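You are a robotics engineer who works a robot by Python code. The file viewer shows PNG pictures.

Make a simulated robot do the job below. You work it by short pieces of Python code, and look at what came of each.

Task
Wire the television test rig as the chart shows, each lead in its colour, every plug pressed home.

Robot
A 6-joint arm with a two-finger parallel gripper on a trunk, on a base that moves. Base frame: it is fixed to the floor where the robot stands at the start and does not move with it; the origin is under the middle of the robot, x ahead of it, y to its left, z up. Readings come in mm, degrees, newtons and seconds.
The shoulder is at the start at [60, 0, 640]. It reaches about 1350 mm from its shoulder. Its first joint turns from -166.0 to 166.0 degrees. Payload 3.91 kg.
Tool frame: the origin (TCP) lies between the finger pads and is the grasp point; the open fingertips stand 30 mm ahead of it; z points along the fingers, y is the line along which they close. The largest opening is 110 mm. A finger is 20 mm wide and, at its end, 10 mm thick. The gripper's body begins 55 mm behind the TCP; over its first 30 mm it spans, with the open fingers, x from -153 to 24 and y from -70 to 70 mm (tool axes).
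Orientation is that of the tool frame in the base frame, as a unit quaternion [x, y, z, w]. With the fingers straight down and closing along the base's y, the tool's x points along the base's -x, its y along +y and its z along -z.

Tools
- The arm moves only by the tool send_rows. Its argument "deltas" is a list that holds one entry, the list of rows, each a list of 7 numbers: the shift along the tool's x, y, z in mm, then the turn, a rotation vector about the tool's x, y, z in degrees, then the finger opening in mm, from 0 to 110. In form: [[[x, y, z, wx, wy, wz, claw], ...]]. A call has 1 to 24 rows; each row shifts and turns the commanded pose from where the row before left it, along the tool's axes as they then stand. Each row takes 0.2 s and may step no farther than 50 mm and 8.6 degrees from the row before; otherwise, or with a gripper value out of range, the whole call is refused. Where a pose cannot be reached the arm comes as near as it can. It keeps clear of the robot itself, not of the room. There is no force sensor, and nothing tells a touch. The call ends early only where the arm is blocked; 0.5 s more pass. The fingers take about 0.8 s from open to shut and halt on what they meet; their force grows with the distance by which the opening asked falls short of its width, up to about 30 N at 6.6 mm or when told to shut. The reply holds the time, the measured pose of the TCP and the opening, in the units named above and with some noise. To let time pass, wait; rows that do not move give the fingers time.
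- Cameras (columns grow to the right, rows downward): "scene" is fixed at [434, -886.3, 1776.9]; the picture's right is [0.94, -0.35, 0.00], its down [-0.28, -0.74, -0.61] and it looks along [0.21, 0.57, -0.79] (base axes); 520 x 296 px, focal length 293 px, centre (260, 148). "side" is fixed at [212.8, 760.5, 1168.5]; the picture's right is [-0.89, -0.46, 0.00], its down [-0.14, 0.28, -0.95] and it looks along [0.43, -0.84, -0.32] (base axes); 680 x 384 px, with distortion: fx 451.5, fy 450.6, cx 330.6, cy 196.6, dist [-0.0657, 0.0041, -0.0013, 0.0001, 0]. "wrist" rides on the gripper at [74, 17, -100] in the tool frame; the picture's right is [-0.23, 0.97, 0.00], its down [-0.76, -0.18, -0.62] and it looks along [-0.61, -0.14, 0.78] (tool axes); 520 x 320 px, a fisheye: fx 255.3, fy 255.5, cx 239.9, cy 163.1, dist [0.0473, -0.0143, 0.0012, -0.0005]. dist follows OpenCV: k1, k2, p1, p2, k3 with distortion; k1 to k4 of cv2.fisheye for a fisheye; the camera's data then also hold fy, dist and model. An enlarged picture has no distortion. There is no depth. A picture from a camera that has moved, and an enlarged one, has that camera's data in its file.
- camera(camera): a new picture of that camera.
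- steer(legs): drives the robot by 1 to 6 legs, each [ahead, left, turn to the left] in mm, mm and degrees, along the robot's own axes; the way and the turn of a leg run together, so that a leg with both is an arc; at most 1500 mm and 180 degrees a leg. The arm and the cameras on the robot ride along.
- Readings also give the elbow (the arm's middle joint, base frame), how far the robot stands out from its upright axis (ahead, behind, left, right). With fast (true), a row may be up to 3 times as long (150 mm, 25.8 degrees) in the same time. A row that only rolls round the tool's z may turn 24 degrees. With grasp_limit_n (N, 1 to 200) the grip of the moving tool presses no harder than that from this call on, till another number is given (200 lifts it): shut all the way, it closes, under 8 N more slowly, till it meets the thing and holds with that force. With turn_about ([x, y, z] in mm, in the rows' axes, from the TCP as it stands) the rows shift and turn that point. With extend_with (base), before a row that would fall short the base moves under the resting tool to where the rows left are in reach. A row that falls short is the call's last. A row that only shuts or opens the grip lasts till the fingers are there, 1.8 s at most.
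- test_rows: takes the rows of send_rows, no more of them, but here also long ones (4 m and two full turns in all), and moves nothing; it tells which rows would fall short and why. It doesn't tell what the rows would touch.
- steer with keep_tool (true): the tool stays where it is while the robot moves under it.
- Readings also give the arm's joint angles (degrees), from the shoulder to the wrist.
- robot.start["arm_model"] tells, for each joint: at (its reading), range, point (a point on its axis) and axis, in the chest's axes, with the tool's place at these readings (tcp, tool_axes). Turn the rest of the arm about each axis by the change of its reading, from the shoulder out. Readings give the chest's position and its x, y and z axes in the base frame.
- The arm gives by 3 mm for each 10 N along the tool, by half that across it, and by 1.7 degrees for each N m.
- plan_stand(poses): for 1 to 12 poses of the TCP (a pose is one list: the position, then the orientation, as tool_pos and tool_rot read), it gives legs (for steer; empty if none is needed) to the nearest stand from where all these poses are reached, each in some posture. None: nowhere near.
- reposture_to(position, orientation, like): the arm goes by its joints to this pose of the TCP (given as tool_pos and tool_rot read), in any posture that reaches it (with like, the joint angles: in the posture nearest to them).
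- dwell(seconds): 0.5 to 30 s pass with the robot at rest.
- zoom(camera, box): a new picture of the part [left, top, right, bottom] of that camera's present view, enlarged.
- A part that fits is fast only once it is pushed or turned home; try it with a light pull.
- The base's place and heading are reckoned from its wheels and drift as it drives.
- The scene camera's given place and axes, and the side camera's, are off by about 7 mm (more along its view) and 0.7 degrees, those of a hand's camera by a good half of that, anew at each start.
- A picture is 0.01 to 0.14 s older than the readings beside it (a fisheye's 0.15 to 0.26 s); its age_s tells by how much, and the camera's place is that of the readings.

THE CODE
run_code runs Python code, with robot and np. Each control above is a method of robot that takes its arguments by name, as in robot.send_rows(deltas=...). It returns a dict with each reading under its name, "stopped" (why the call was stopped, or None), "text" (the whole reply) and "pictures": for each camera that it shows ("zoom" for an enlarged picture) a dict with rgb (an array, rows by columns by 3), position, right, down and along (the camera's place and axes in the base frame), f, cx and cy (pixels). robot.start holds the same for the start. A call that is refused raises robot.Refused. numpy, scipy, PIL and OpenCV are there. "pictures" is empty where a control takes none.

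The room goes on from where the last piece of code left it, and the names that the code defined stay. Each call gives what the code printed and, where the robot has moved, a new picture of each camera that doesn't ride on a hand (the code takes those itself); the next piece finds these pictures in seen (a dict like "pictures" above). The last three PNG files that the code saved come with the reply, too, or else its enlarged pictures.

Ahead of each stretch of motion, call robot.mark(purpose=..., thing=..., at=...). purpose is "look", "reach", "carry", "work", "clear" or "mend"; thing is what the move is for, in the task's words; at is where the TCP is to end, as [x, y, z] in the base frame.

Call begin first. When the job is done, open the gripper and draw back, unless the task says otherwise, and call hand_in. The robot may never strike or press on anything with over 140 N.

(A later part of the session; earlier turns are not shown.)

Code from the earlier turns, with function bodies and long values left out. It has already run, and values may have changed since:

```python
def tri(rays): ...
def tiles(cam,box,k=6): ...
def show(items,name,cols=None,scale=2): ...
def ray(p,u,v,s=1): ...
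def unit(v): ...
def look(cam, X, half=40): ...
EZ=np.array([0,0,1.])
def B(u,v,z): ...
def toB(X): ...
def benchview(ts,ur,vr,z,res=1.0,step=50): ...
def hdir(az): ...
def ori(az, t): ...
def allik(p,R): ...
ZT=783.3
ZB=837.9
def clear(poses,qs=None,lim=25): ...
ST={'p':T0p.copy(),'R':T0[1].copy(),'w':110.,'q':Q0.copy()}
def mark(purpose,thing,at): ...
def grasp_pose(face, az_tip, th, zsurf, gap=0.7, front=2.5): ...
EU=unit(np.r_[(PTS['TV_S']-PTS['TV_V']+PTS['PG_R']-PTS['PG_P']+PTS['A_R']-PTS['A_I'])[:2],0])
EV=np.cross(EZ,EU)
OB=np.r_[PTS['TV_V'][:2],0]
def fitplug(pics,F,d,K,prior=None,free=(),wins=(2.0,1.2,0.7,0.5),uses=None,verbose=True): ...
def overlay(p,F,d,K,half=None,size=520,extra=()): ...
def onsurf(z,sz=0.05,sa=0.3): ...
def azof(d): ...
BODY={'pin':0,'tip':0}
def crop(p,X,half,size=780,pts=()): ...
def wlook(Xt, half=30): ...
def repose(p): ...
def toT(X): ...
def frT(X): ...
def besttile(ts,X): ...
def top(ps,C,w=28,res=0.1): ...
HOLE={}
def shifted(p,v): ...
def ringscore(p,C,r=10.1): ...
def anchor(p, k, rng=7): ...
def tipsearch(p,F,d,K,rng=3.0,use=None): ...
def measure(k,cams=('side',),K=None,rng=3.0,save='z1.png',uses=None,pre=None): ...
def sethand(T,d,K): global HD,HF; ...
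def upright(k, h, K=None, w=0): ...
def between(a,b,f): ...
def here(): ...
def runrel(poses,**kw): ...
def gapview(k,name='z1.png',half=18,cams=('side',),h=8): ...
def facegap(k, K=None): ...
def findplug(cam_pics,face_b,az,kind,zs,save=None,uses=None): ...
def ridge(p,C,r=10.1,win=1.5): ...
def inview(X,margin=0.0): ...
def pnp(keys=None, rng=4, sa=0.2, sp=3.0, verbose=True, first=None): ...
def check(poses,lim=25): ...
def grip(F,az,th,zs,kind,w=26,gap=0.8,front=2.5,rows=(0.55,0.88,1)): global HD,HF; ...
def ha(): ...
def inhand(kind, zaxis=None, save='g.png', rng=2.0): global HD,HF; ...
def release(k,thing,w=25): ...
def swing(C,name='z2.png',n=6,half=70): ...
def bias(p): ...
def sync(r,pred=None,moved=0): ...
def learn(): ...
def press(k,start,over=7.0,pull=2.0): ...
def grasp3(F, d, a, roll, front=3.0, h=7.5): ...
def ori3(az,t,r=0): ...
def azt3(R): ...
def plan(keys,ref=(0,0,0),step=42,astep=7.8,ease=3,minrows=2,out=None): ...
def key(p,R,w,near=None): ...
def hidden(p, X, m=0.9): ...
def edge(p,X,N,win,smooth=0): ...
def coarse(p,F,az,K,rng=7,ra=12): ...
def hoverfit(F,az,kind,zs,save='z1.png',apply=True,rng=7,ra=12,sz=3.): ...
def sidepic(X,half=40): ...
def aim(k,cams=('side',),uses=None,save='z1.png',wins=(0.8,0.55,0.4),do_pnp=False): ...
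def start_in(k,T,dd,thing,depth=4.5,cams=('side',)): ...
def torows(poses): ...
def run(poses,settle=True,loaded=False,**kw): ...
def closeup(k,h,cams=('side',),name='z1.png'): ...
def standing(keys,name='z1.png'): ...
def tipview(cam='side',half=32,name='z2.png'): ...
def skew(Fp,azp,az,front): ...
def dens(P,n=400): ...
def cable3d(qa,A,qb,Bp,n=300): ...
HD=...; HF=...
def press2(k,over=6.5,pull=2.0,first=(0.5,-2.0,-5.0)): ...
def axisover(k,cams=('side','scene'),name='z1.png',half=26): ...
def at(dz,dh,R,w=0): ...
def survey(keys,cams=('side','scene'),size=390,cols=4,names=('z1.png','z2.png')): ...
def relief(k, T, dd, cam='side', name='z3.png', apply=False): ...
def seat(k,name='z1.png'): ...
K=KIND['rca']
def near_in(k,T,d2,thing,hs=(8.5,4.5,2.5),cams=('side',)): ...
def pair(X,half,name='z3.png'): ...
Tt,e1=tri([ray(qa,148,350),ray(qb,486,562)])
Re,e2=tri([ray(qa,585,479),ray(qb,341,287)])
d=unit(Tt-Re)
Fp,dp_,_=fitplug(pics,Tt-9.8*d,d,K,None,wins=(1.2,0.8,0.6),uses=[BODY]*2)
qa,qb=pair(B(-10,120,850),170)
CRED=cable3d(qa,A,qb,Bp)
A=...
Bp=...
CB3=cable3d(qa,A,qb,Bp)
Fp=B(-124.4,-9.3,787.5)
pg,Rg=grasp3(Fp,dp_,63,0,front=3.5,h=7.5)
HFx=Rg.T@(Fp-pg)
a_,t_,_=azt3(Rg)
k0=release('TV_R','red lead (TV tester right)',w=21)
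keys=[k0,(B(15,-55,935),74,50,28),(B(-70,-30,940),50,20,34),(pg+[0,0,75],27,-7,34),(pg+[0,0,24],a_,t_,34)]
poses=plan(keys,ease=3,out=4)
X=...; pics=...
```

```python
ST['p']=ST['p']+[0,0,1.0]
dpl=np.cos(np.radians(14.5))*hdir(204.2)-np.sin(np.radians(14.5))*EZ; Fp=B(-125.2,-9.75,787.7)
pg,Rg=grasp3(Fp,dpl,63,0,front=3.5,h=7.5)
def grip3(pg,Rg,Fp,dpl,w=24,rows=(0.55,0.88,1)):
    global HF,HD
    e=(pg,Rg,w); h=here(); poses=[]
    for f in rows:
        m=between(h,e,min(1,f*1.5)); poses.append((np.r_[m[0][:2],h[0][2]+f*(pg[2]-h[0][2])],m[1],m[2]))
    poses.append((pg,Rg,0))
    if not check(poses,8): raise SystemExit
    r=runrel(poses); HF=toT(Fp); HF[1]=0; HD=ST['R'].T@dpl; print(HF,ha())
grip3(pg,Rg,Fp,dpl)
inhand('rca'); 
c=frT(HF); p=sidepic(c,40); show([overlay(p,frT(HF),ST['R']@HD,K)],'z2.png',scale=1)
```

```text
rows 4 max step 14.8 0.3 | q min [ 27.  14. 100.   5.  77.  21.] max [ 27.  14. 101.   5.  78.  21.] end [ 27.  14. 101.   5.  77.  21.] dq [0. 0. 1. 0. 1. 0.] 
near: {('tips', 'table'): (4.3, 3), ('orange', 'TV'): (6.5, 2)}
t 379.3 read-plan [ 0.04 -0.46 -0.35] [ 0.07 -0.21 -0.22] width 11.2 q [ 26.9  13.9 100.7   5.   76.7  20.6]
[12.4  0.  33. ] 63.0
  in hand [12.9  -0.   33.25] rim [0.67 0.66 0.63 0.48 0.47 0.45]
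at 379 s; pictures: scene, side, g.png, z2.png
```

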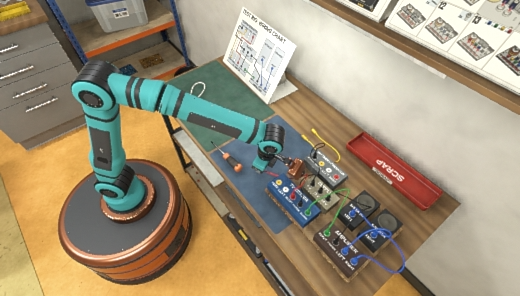

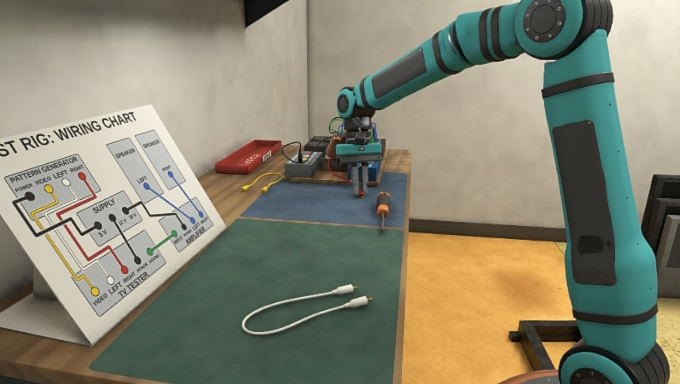

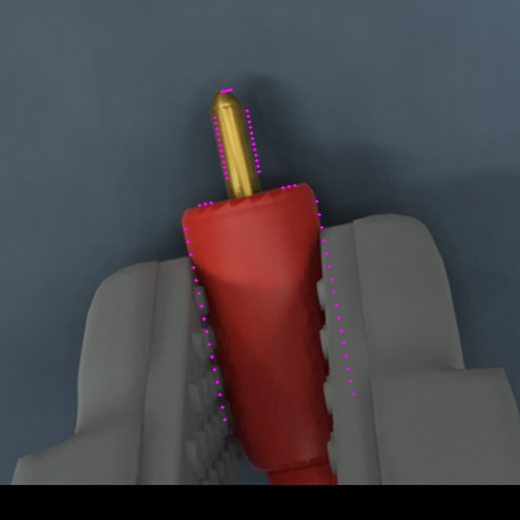

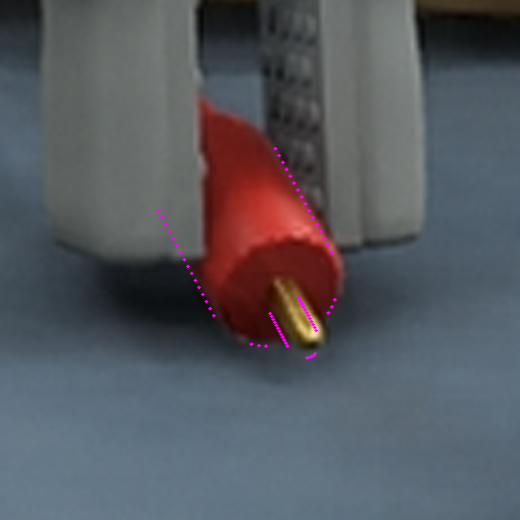

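```python
tl=ha(); k='PG_R'; hf=HOLE[k]+[0,0,K['lp']+17]
keys=[(B(-124,-8,830),23,-10,0),(B(-102,22,920),10,15,0),(B(-25,92,968),-18,45,0),(B(75,160,968),-42,61,0),(B(122,182,925),-48,tl,0),(hf,-49,tl,0)]
poses=plan(keys,ref=HF,step=38,ease=3,out=5)
if check(poses):
    mark('carry','red lead (to pattern generator right)',hf-ori(-49,tl)@HF)
    r=run(poses)
    pnp(first=k,rng=7)
    T,dd=aim(k,wins=(1.5,0.8,0.55,0.4)); d2=relief(k,T,dd)
    X=B(70,150,870); show([crop(look(c,X,130),X,130,780)[1] for c in ('scene','side')],'z2.png',scale=1)
```

```text
rows 21 max step 36.8 7.6 | q min [ 13.   5.  51. -61.  64.  21.] max [ 27.  44. 100.   5. 101. 107.] end [ 16.  44.  57. -60.  99. 107.] dq [2. 6. 8. 7. 7. 9.] 
near: {('tips', 'table'): (16.7, 0), ('orange', 'TV'): (19.6, 0), ('orange', 'plug TV_R'): (16.2, 0)}
t 385.1 read-plan [ 0.85 -1.06 -1.43] [0.09 0.09 0.27] width 11.1 q [ 15.9  43.3  57.  -60.1  99.1 106.9]
  pnp {'PG_R': 72, 'PG_V': 72} res 0.11 shift [-0.09  1.   -0.11] turn [0.09 0.18 0.14] sd [0.09 0.06 0.03 0.04 0.06 0.13]
fit: n 82 median 1.09 sd [0.05 0.09 0.07 0.09 0.62] {}
  predicted tip-hole [ 0.66  0.12 15.46] | fitted [ 0.77  0.14 15.2 ] tilt [-1.09  0.65]
  relief off by 0.70 along [ 0.22 -0.98 -0.02] -> 1.1 deg
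at 385 s; pictures: scene, side, z1.png, z3.png, z2.png
```

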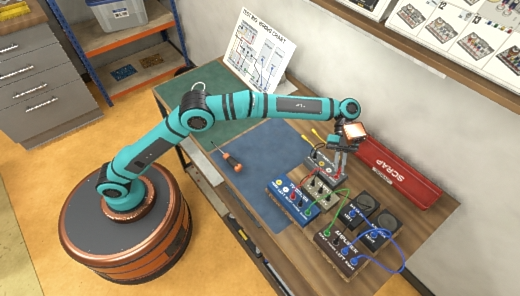

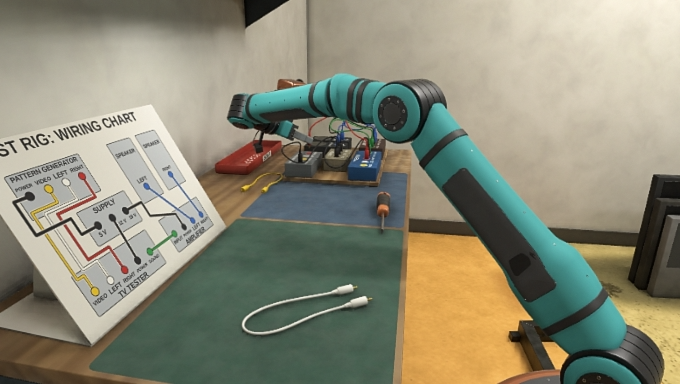

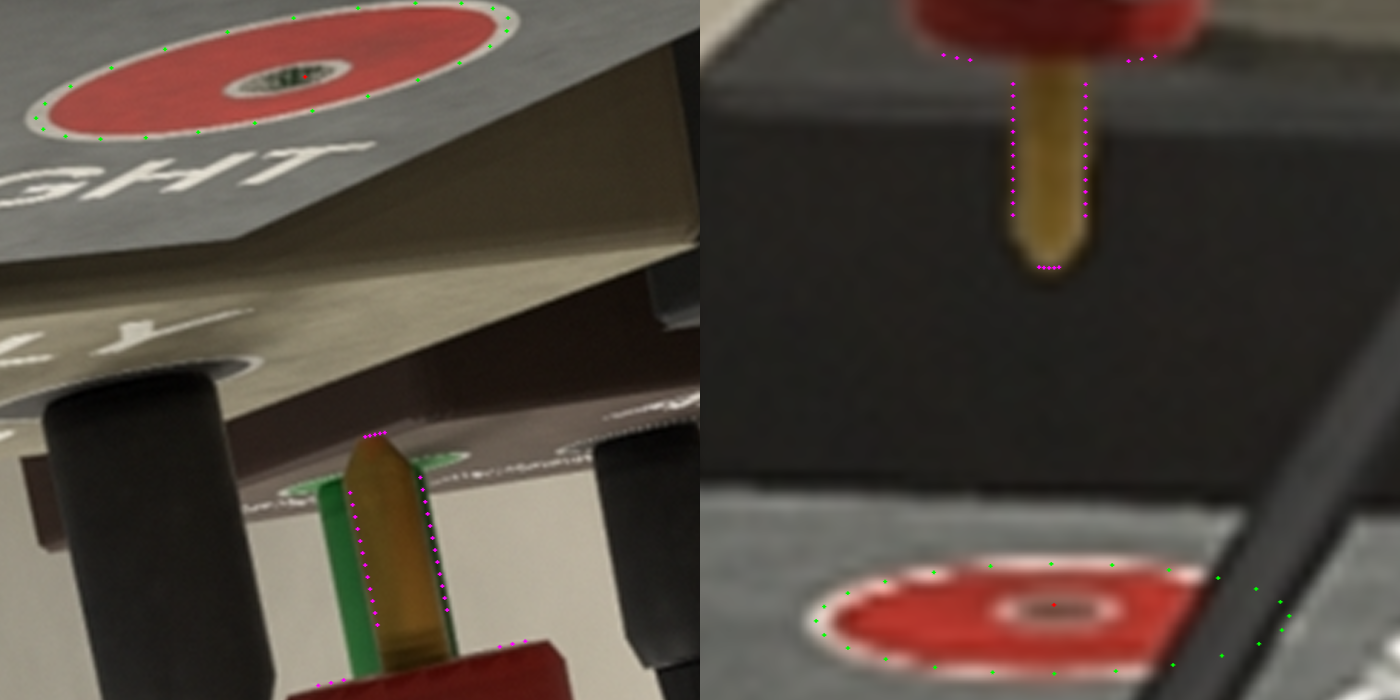

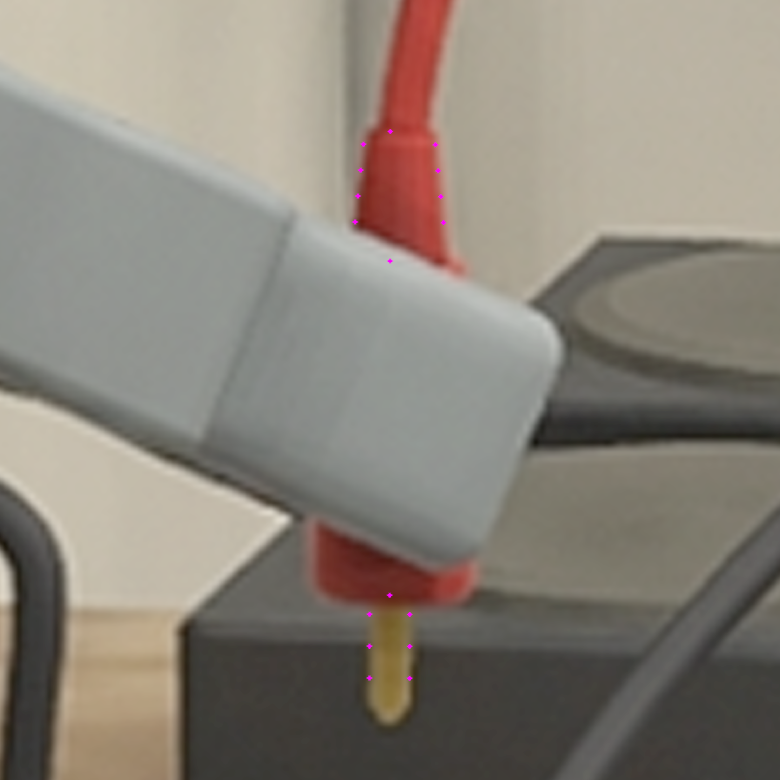

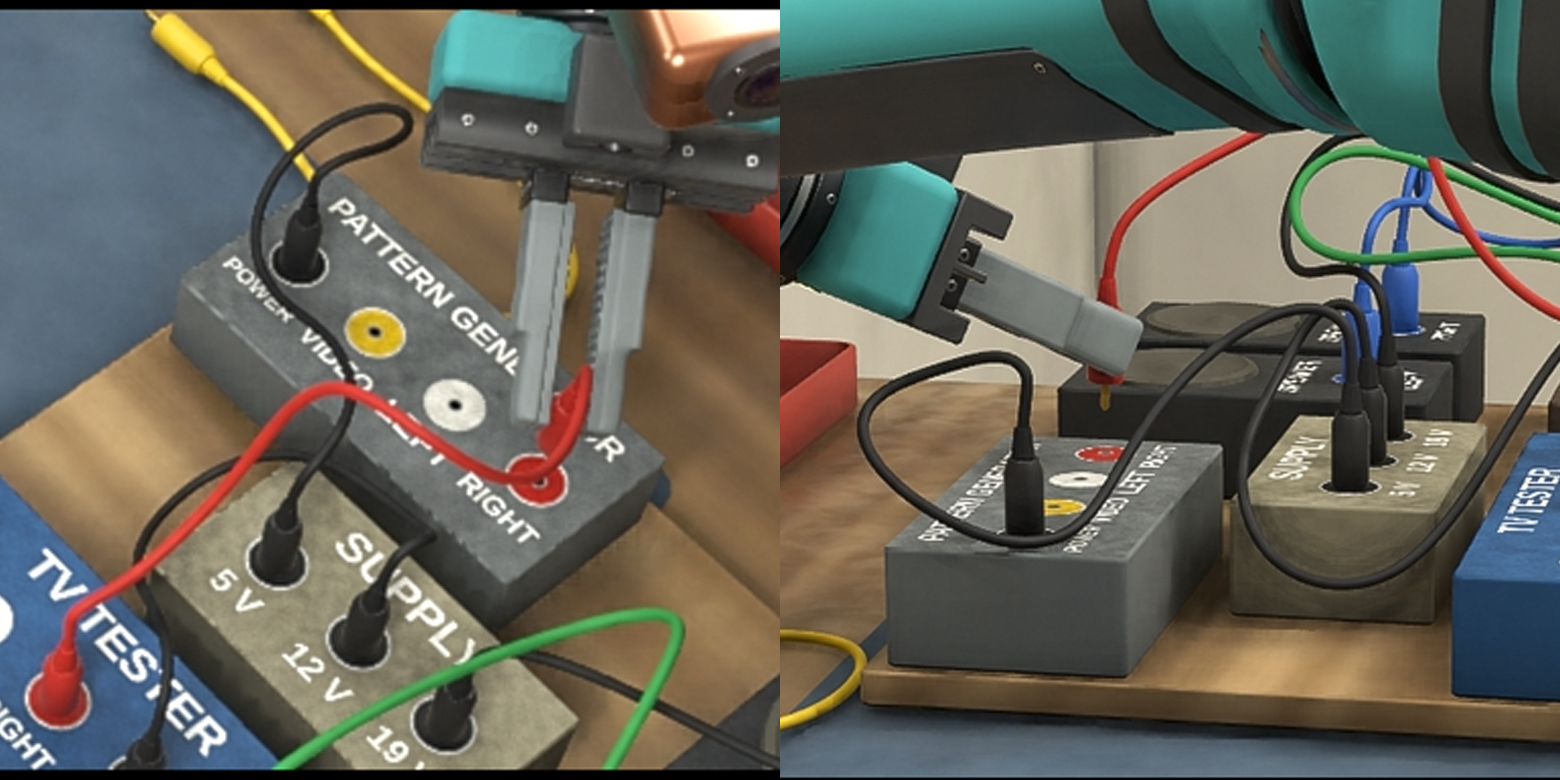

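```python
learn(); print(np.degrees(toB(OB+d2)))
near_in(k,T,d2,'red lead (pattern generator right)',hs=(9.5,5,2.5))
```

```text
bias [ 3.3  0.1 -1.3]
[ -1.33   1.71 -57.25]
plug angle 64.95975713383203
rows 3 max step 6.9 2.2 | q min [ 16.  44.  58. -62.  99. 108.] max [ 16.  44.  59. -62.  99. 109.] end [ 16.  44.  59. -62.  99. 109.] dq [0. 0. 1. 2. 0. 1.] 
near: {}
t 386.6 read-plan [-1.69  0.35  0.39] [-0.03 -0.27 -0.2 ] width 11.1 q [ 15.5  43.5  58.7 -61.6  99.  108.7]
at 387 s; pictures: scene, side, z1.png
```

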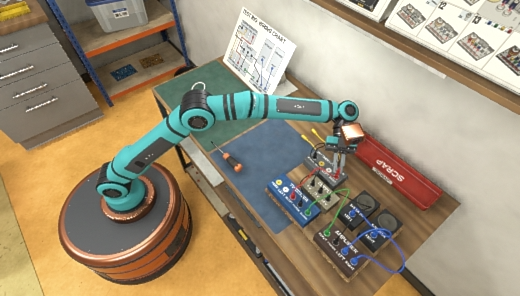

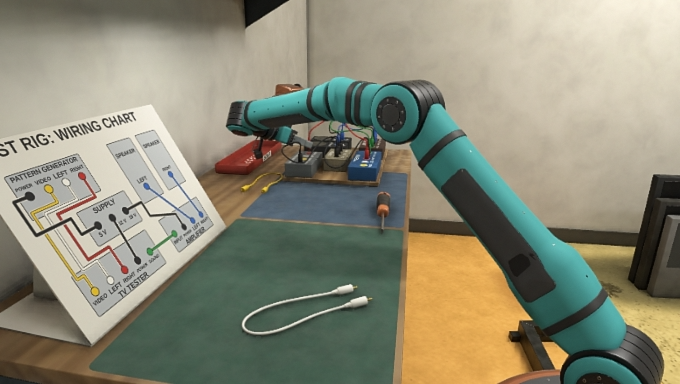

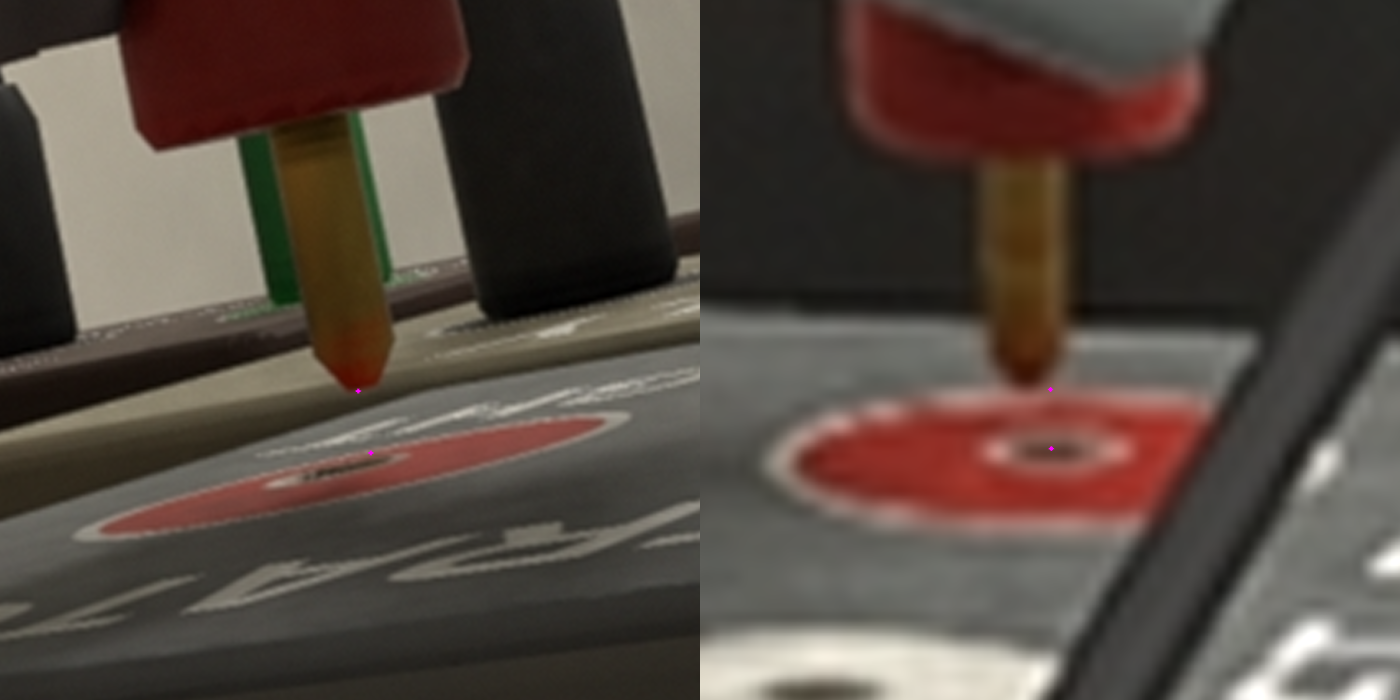

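```python
ST['p']=ST['p']-2.15*EU+0.62*EV+[0,0,0.3]
r=runrel([upright(k,2.0),upright(k,1.5)]); closeup(k,1.5)
```

```text
t 387.9 read-plan [ 0.19 -0.94  0.08] [-0.04 -0.22 -0.18] width 11.1 q [ 15.6  43.6  58.8 -61.6  98.8 108.7]
at 388 s; pictures: scene, side, z1.png
```

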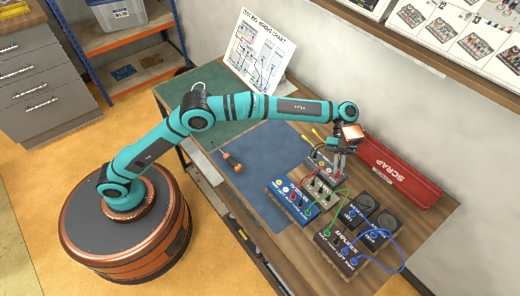

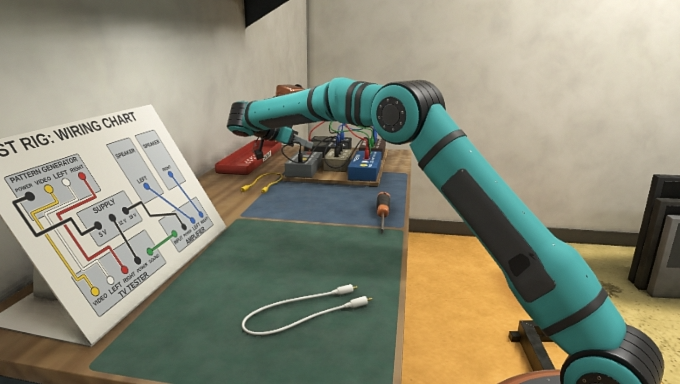

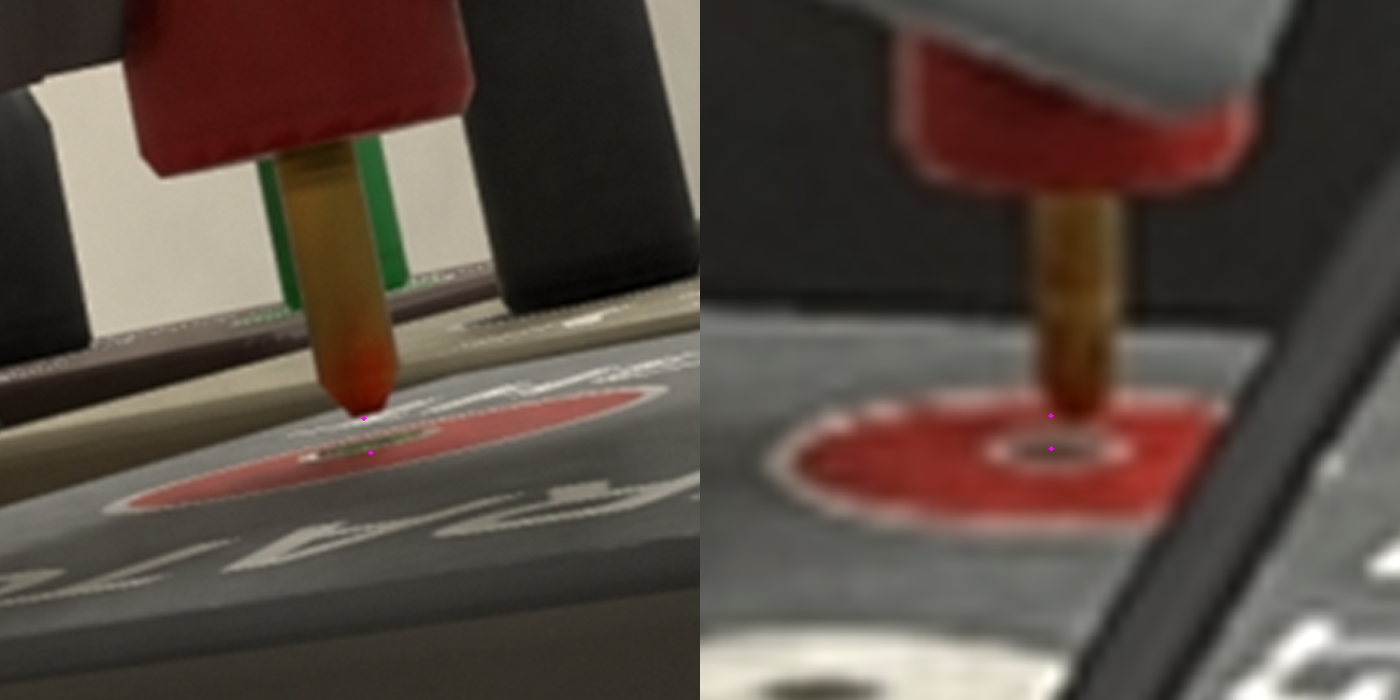

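```python
ST['p']=ST['p']+0.1*EU-0.45*EV+[0,0,-0.3]
r=runrel([upright(k,h) for h in (0.2,-2.0,-4.0)])
gapview(k,half=13,h=5); facegap(k); d3=relief(k,frT(HF+K['lp']*HD),ST['R']@HD)
```

```text
t 389.4 read-plan [ 1.13 -0.51  1.94] [-0.21 -0.16 -0.18] width 11.1 q [ 15.6  43.7  58.9 -61.8  98.8 109. ]
  slip along plug [-0.24 -0.26 -0.26 -0.28 -0.26 -0.28]
  relief off by 0.40 along [ 0.22 -0.97 -0.  ] -> 0.6 deg
at 389 s; pictures: scene, side, z1.png, z3.png
```

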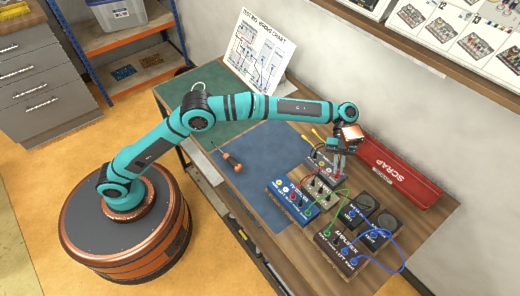

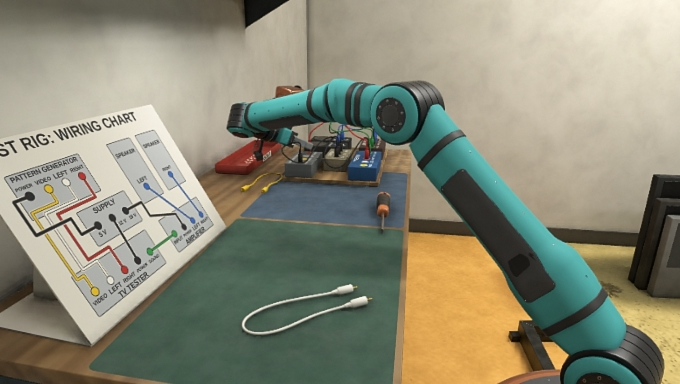

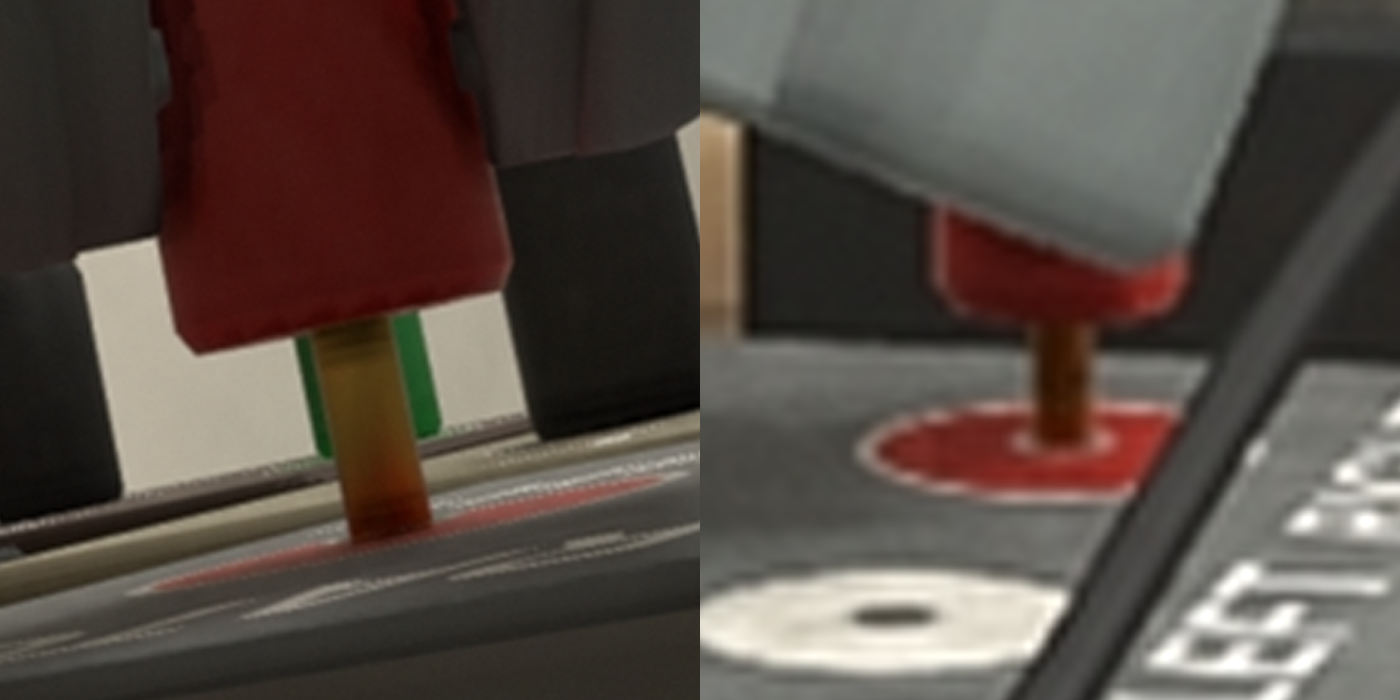

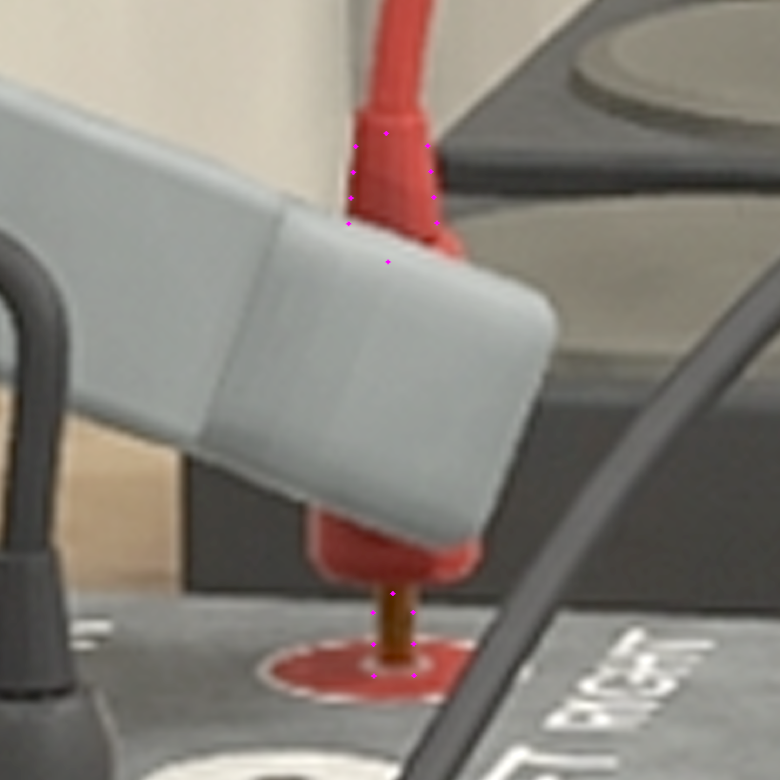

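```python
r=press(k,-4.0,over=7.0)
seat(k)
zs=ZT+0.2
ts=tiles('scene',[155,70,260,140]); show([benchview(ts,(-760,-500),(-130,130),ZT+6,res=0.3,step=20)],'z2.png',scale=1)
```

```text
t 390.2 read-plan [ 1.12 -0.29  6.75] [-0.61 -0.06 -0.09] width 11.1 q [ 15.6  44.   59.5 -62.   98.5 109.8]
t 391.5 read-plan [ 1.59  0.01 -1.95] [ 0.09  0.06 -0.25] width 11.1 q [ 15.6  43.9  59.3 -61.5  98.6 109.4]
at 392 s; pictures: scene, side, z1.png, z2.png
```

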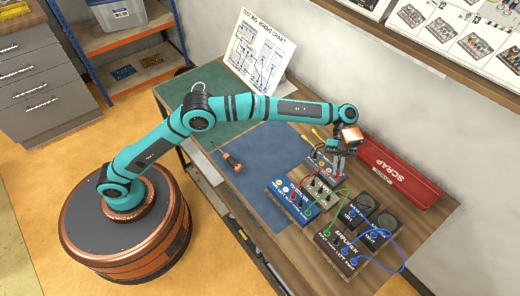

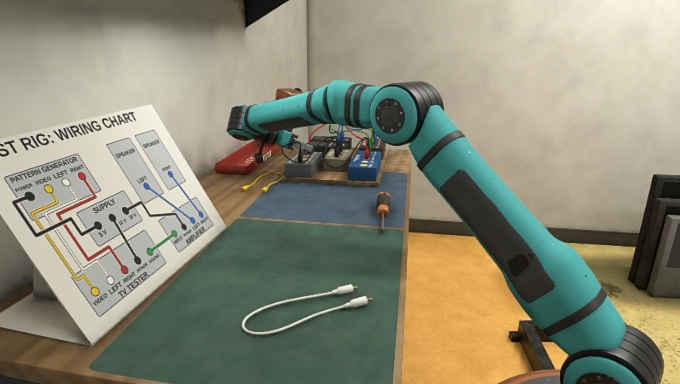

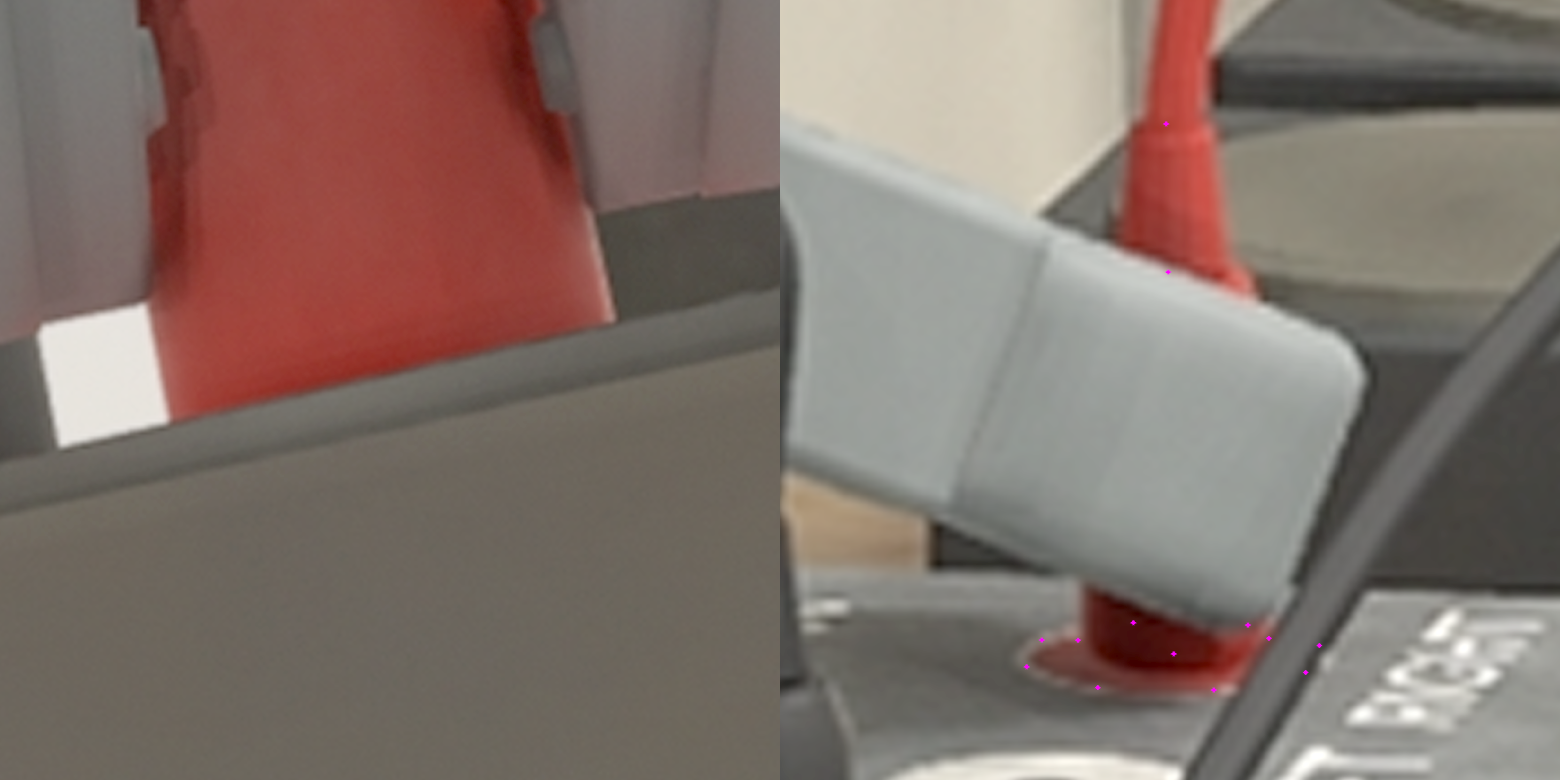

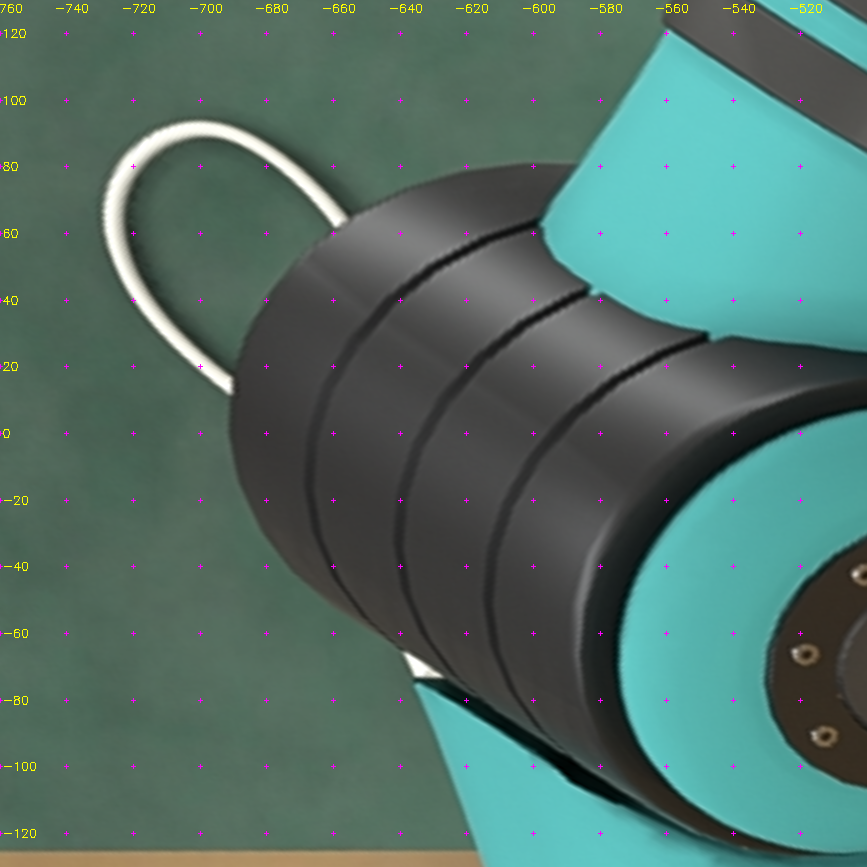

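```python
WP=[]; ims=[]
for i,(fb,a) in enumerate([((-590,-47),-55),((-625,-73),-62)]):
    X=B(*fb,ZT+7)-10*hdir(a); p=sidepic(X,32)
    Fq,aq=coarse(p,B(*fb,zs+K['rb']),a,K,7,14)
    Fq,dq,_=fitplug([p],Fq,hdir(aq),K,onsurf(zs+K['rb'],0.1,0.5),wins=(1.5,0.9,0.6),uses=[BODY]); print(toB(Fq),azof(dq),np.degrees(np.arcsin(dq[2])))
    WP.append((Fq,dq)); ims.append(overlay(p,Fq,dq,K))
    pg,Rg=grasp_pose(Fq,azof(dq),27,zs,gap=0.6,front=3.5); print(allik(pg,Rg))
show(ims,'z1.png',scale=1)
```

```text
fit: n 45 median 1.06 sd [0.16 0.21 0.14 0.69 0.5 ] {}
[-589.71  -47.62  788.14] -55.56124677373553 0.010773936910328265
[([-27, 1, 119, 169, -85, 159], 'LIM'), ([-27, 1, 119, -11, 85, -21], 'ok')]
fit: n 45 median 1.28 sd [0.14 0.2  0.14 0.64 0.47] {}
[-621.64  -73.48  788.15] -52.909146459217425 0.031243789835391392
[([-32, -1, 121, 170, -85, 161], 'LIM'), ([-32, -1, 121, -10, 85, -19], 'ok')]
at 392 s; pictures: z1.png
```

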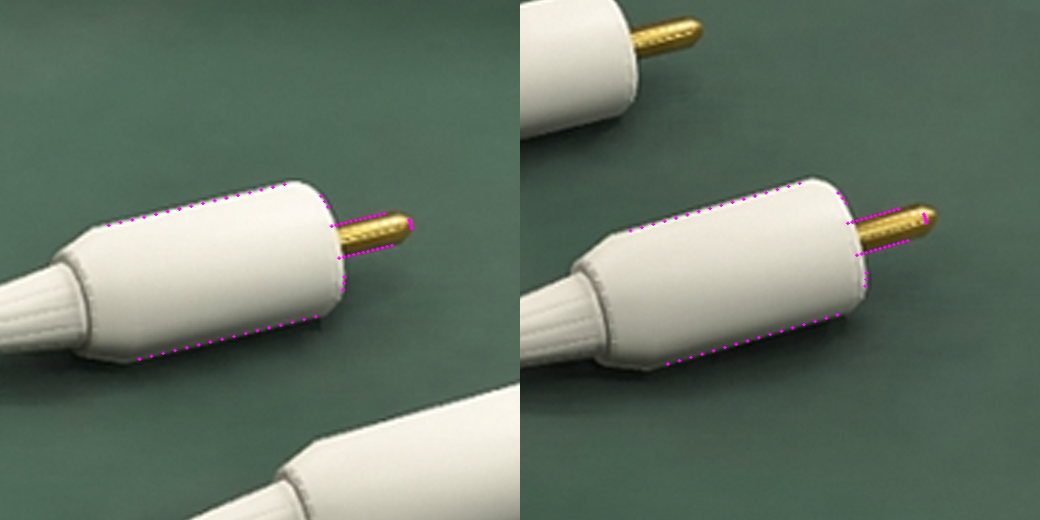

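```python
F=B(-589.7,-47.6,zs+K['rb']); az=-55.6; th=27; front=3.5
pg,Rg=grasp_pose(F,az,th,zs,gap=0.6,front=front)
k0=release('PG_R','red lead (pattern generator right)',w=22)
keys=[k0,(B(25,212,965),-38,56,25),(B(-160,150,978),5,25,28),(B(-410,25,950),75,-8,32),(pg+[0,0,70]+25*EU,118,-24,32),(pg+[0,0,24],az+180,-th,32)]
poses=plan(keys,ease=3,out=4)
if check(poses):
    mark('reach','white lead',pg)
    r=run(poses)
    F,az=hoverfit(F,az,'rca',zs,apply=False,sz=0.4)
    tipview()
    ts=tiles('scene',[262,130,390,245]); show([benchview(ts,(-200,220),(-60,340),ZB,res=0.5)],'z3.png',scale=1)
```

```text
t 392.7 read-plan [1.37 0.56 1.43] [-0.29  0.22 -0.21] width 21.9 q [ 15.6  44.   59.1 -61.9  98.9 109.3]
rows 30 max step 41.5 7.7 | q min [-28.  -4.  55. -62.  68. -21.] max [ 15.  45. 117.  -0. 102. 108.] end [-28.  -0. 117. -11.  88. -21.] dq [4. 5. 6. 5. 6. 8.] 
near: {('tips', 'PG'): (11.6, 0), ('tips', 'plug PG_R'): (2.5, 0), ('fing', 'PG'): (21.3, 0), ('fing', 'plug PG_R'): (20.1, 0), ('cam', 'tray'): (12.0, 0), ('tips', 'table'): (24.8, 29)}
t 401.5 read-plan [-0.14 -0.04  0.78] [-0.38 -0.03 -0.33] width 31.4 q [-27.6   0.1 117.2 -10.7  87.8 -20.4]
fit: n 45 median 0.14 sd [0.06 0.09 0.31 0.08 1.06] {}
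plug at [-592.79  -47.57  788.31] az -57.1 pitch 0.3 hand is higher than thought by -0.18
at 401 s; pictures: scene, side, z1.png, z2.png, z3.png
```

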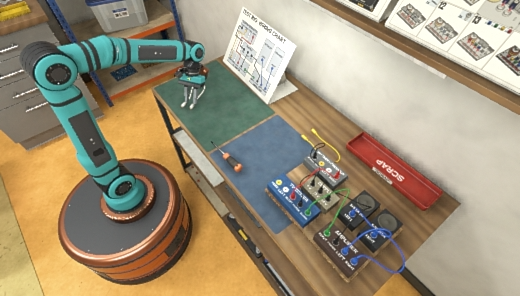

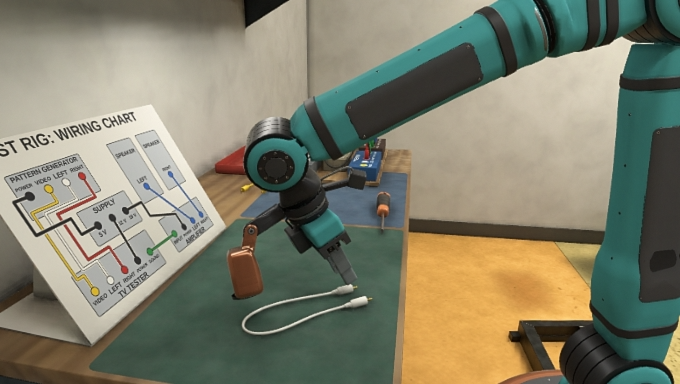

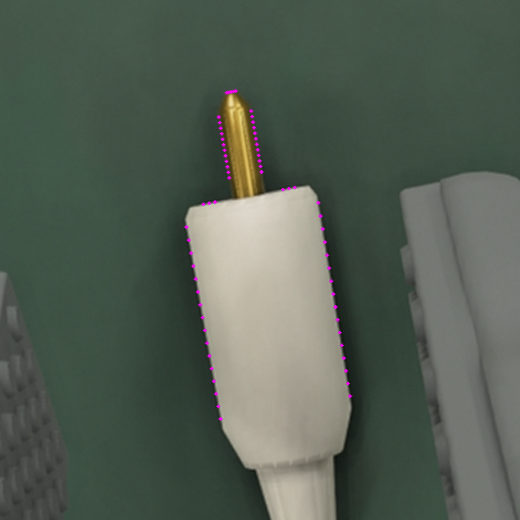

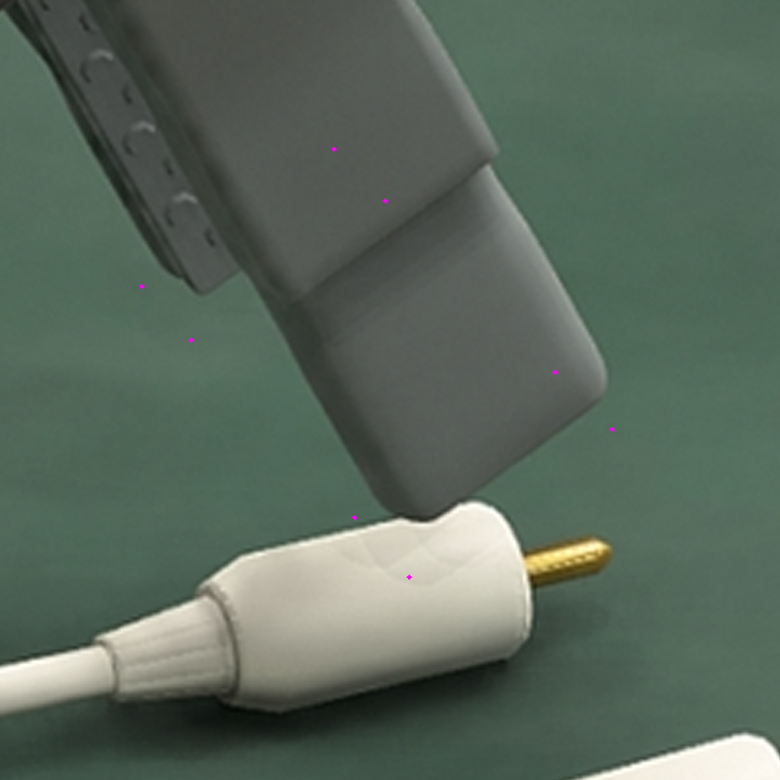

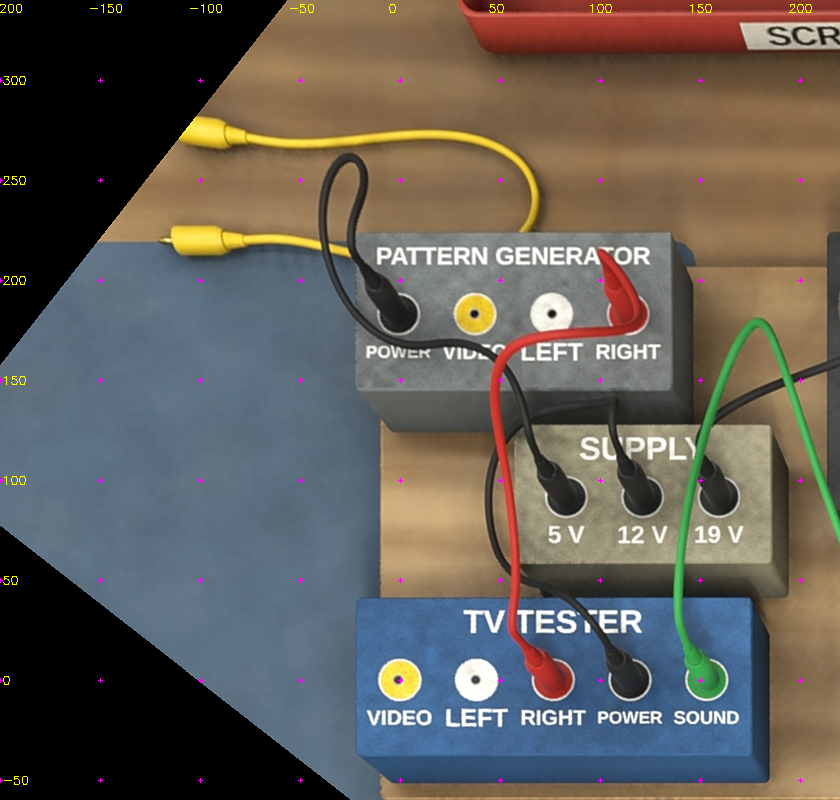

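```python
ST['p']=ST['p']+[0,0,1.7]
F=B(*toB(F)[:2],zs+K['rb'])
r=grip(F,az,th,zs,'rca',w=24,front=front,gap=0.7)
inhand('rca',zs+K['rb']); tipview()
```

```text
rows 4 max step 14.6 1.1 | q min [-28.   1. 118. -10.  85. -19.] max [-28.   1. 119. -10.  86. -19.] end [-28.   1. 119. -10.  85. -19.] dq [0. 1. 1. 1. 1. 1.] 
near: {('tips', 'table'): (0.9, 2)}
t 403.4 read-plan [ 1.97  0.57 -1.19] [-0.35  0.12 -0.29] width 11.2 q [-27.5   1.4 118.9 -10.1  85.2 -18.9]
hand [11.58  0.   34.62] 63.0
  in hand [11.54  0.   34.6 ] rim [-0.04 -0.04 -0.03 -0.05 -0.05 -0.05]
at 403 s; pictures: scene, side, g.png, z2.png
```

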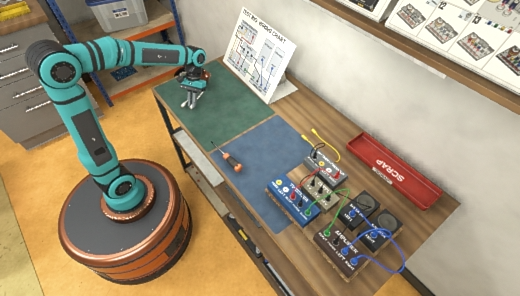

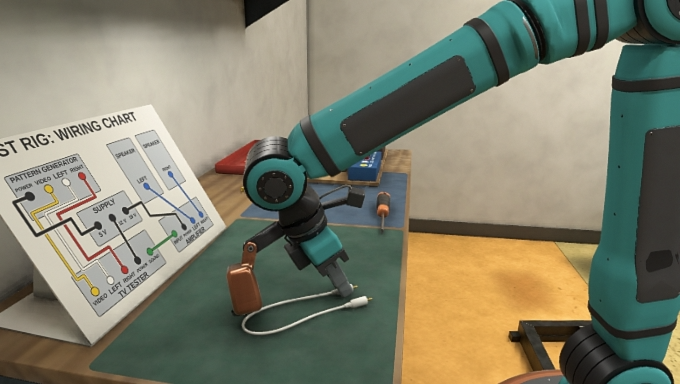

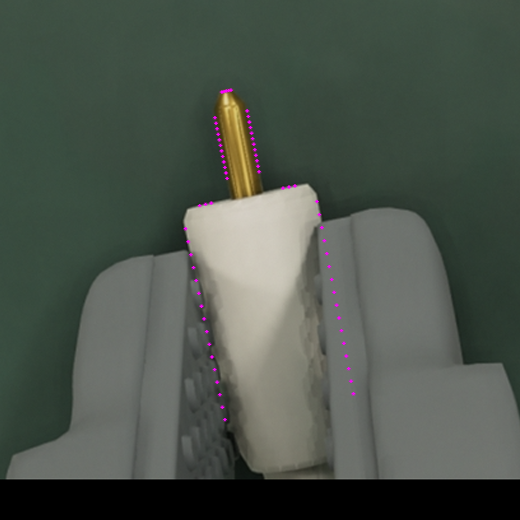

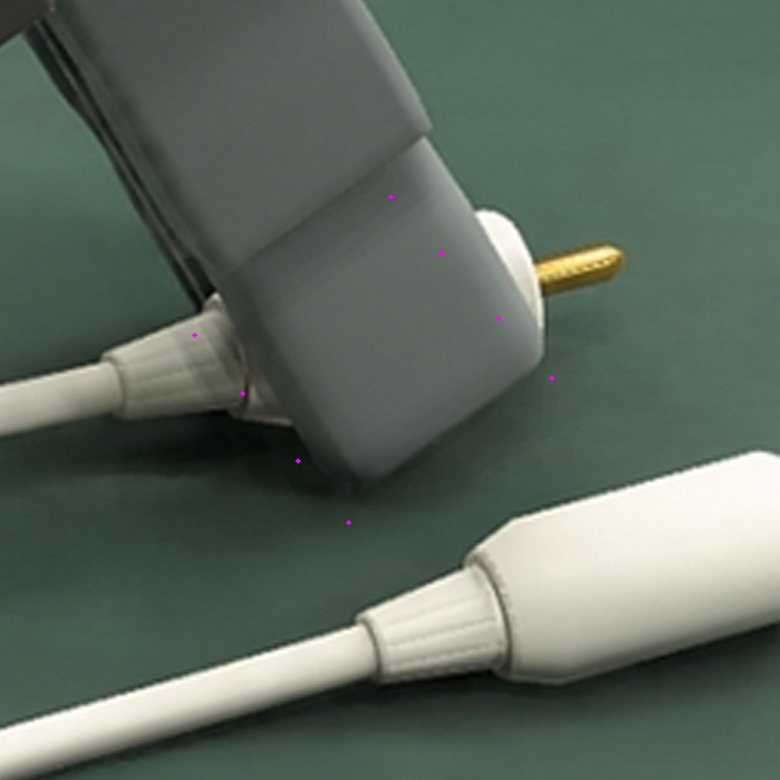

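```python
tl=ha(); k='TV_L'; AZ=108
keys=[(B(-594,-46,825),123,-25,0),(B(-612,-5,940),120,-2,0),(B(-600,25,1060),114,30,0),(B(-525,25,1130),110,52,0),(B(-355,5,1137),AZ,62,0),(B(-202,-15,1134),AZ,tl,0)]
poses=plan(keys,ref=HF,ease=3,out=7)
R_=ori(AZ,tl); p_=HOLE[k]-R_@HF; print(allik(p_,R_),clear([(p_,R_,21)],None,20))
if check(poses):
    mark('carry','white lead (TV tester left)',p_+[0,0,25])
    r=run(poses)
    r=robot.dwell(seconds=3.0)
    swing(B(-215,25,870),n=6,half=80)
```

```text
[([49, 18, 102, -111, -72, 65], 'ok'), ([49, 18, 102, 69, 72, -115], 'ok')] {('tips', 'TV'): (3.5, 0), ('tips', 'plug TV_R'): (7.7, 0), ('fing', 'TV'): (13.9, 0), ('fing', 'plug TV_R'): (1.1, 0)}
rows 24 max step 40.2 7.5 | q min [-27. -22. 102. -10.  52. -85.] max [ 39.   1. 118.  63.  88. -19.] end [ 39.  -9. 102.  63.  74. -85.] dq [7. 2. 3. 9. 5. 9.] 
near: {('tips', 'table'): (14.2, 0)}
t 410.2 read-plan [ 0.62  1.57 -0.46] [ 0.18  0.21 -0.08] width 11.2 q [ 39.   -8.7 101.4  62.7  74.4 -84.9]
at 415 s; pictures: scene, side, z2.png
```

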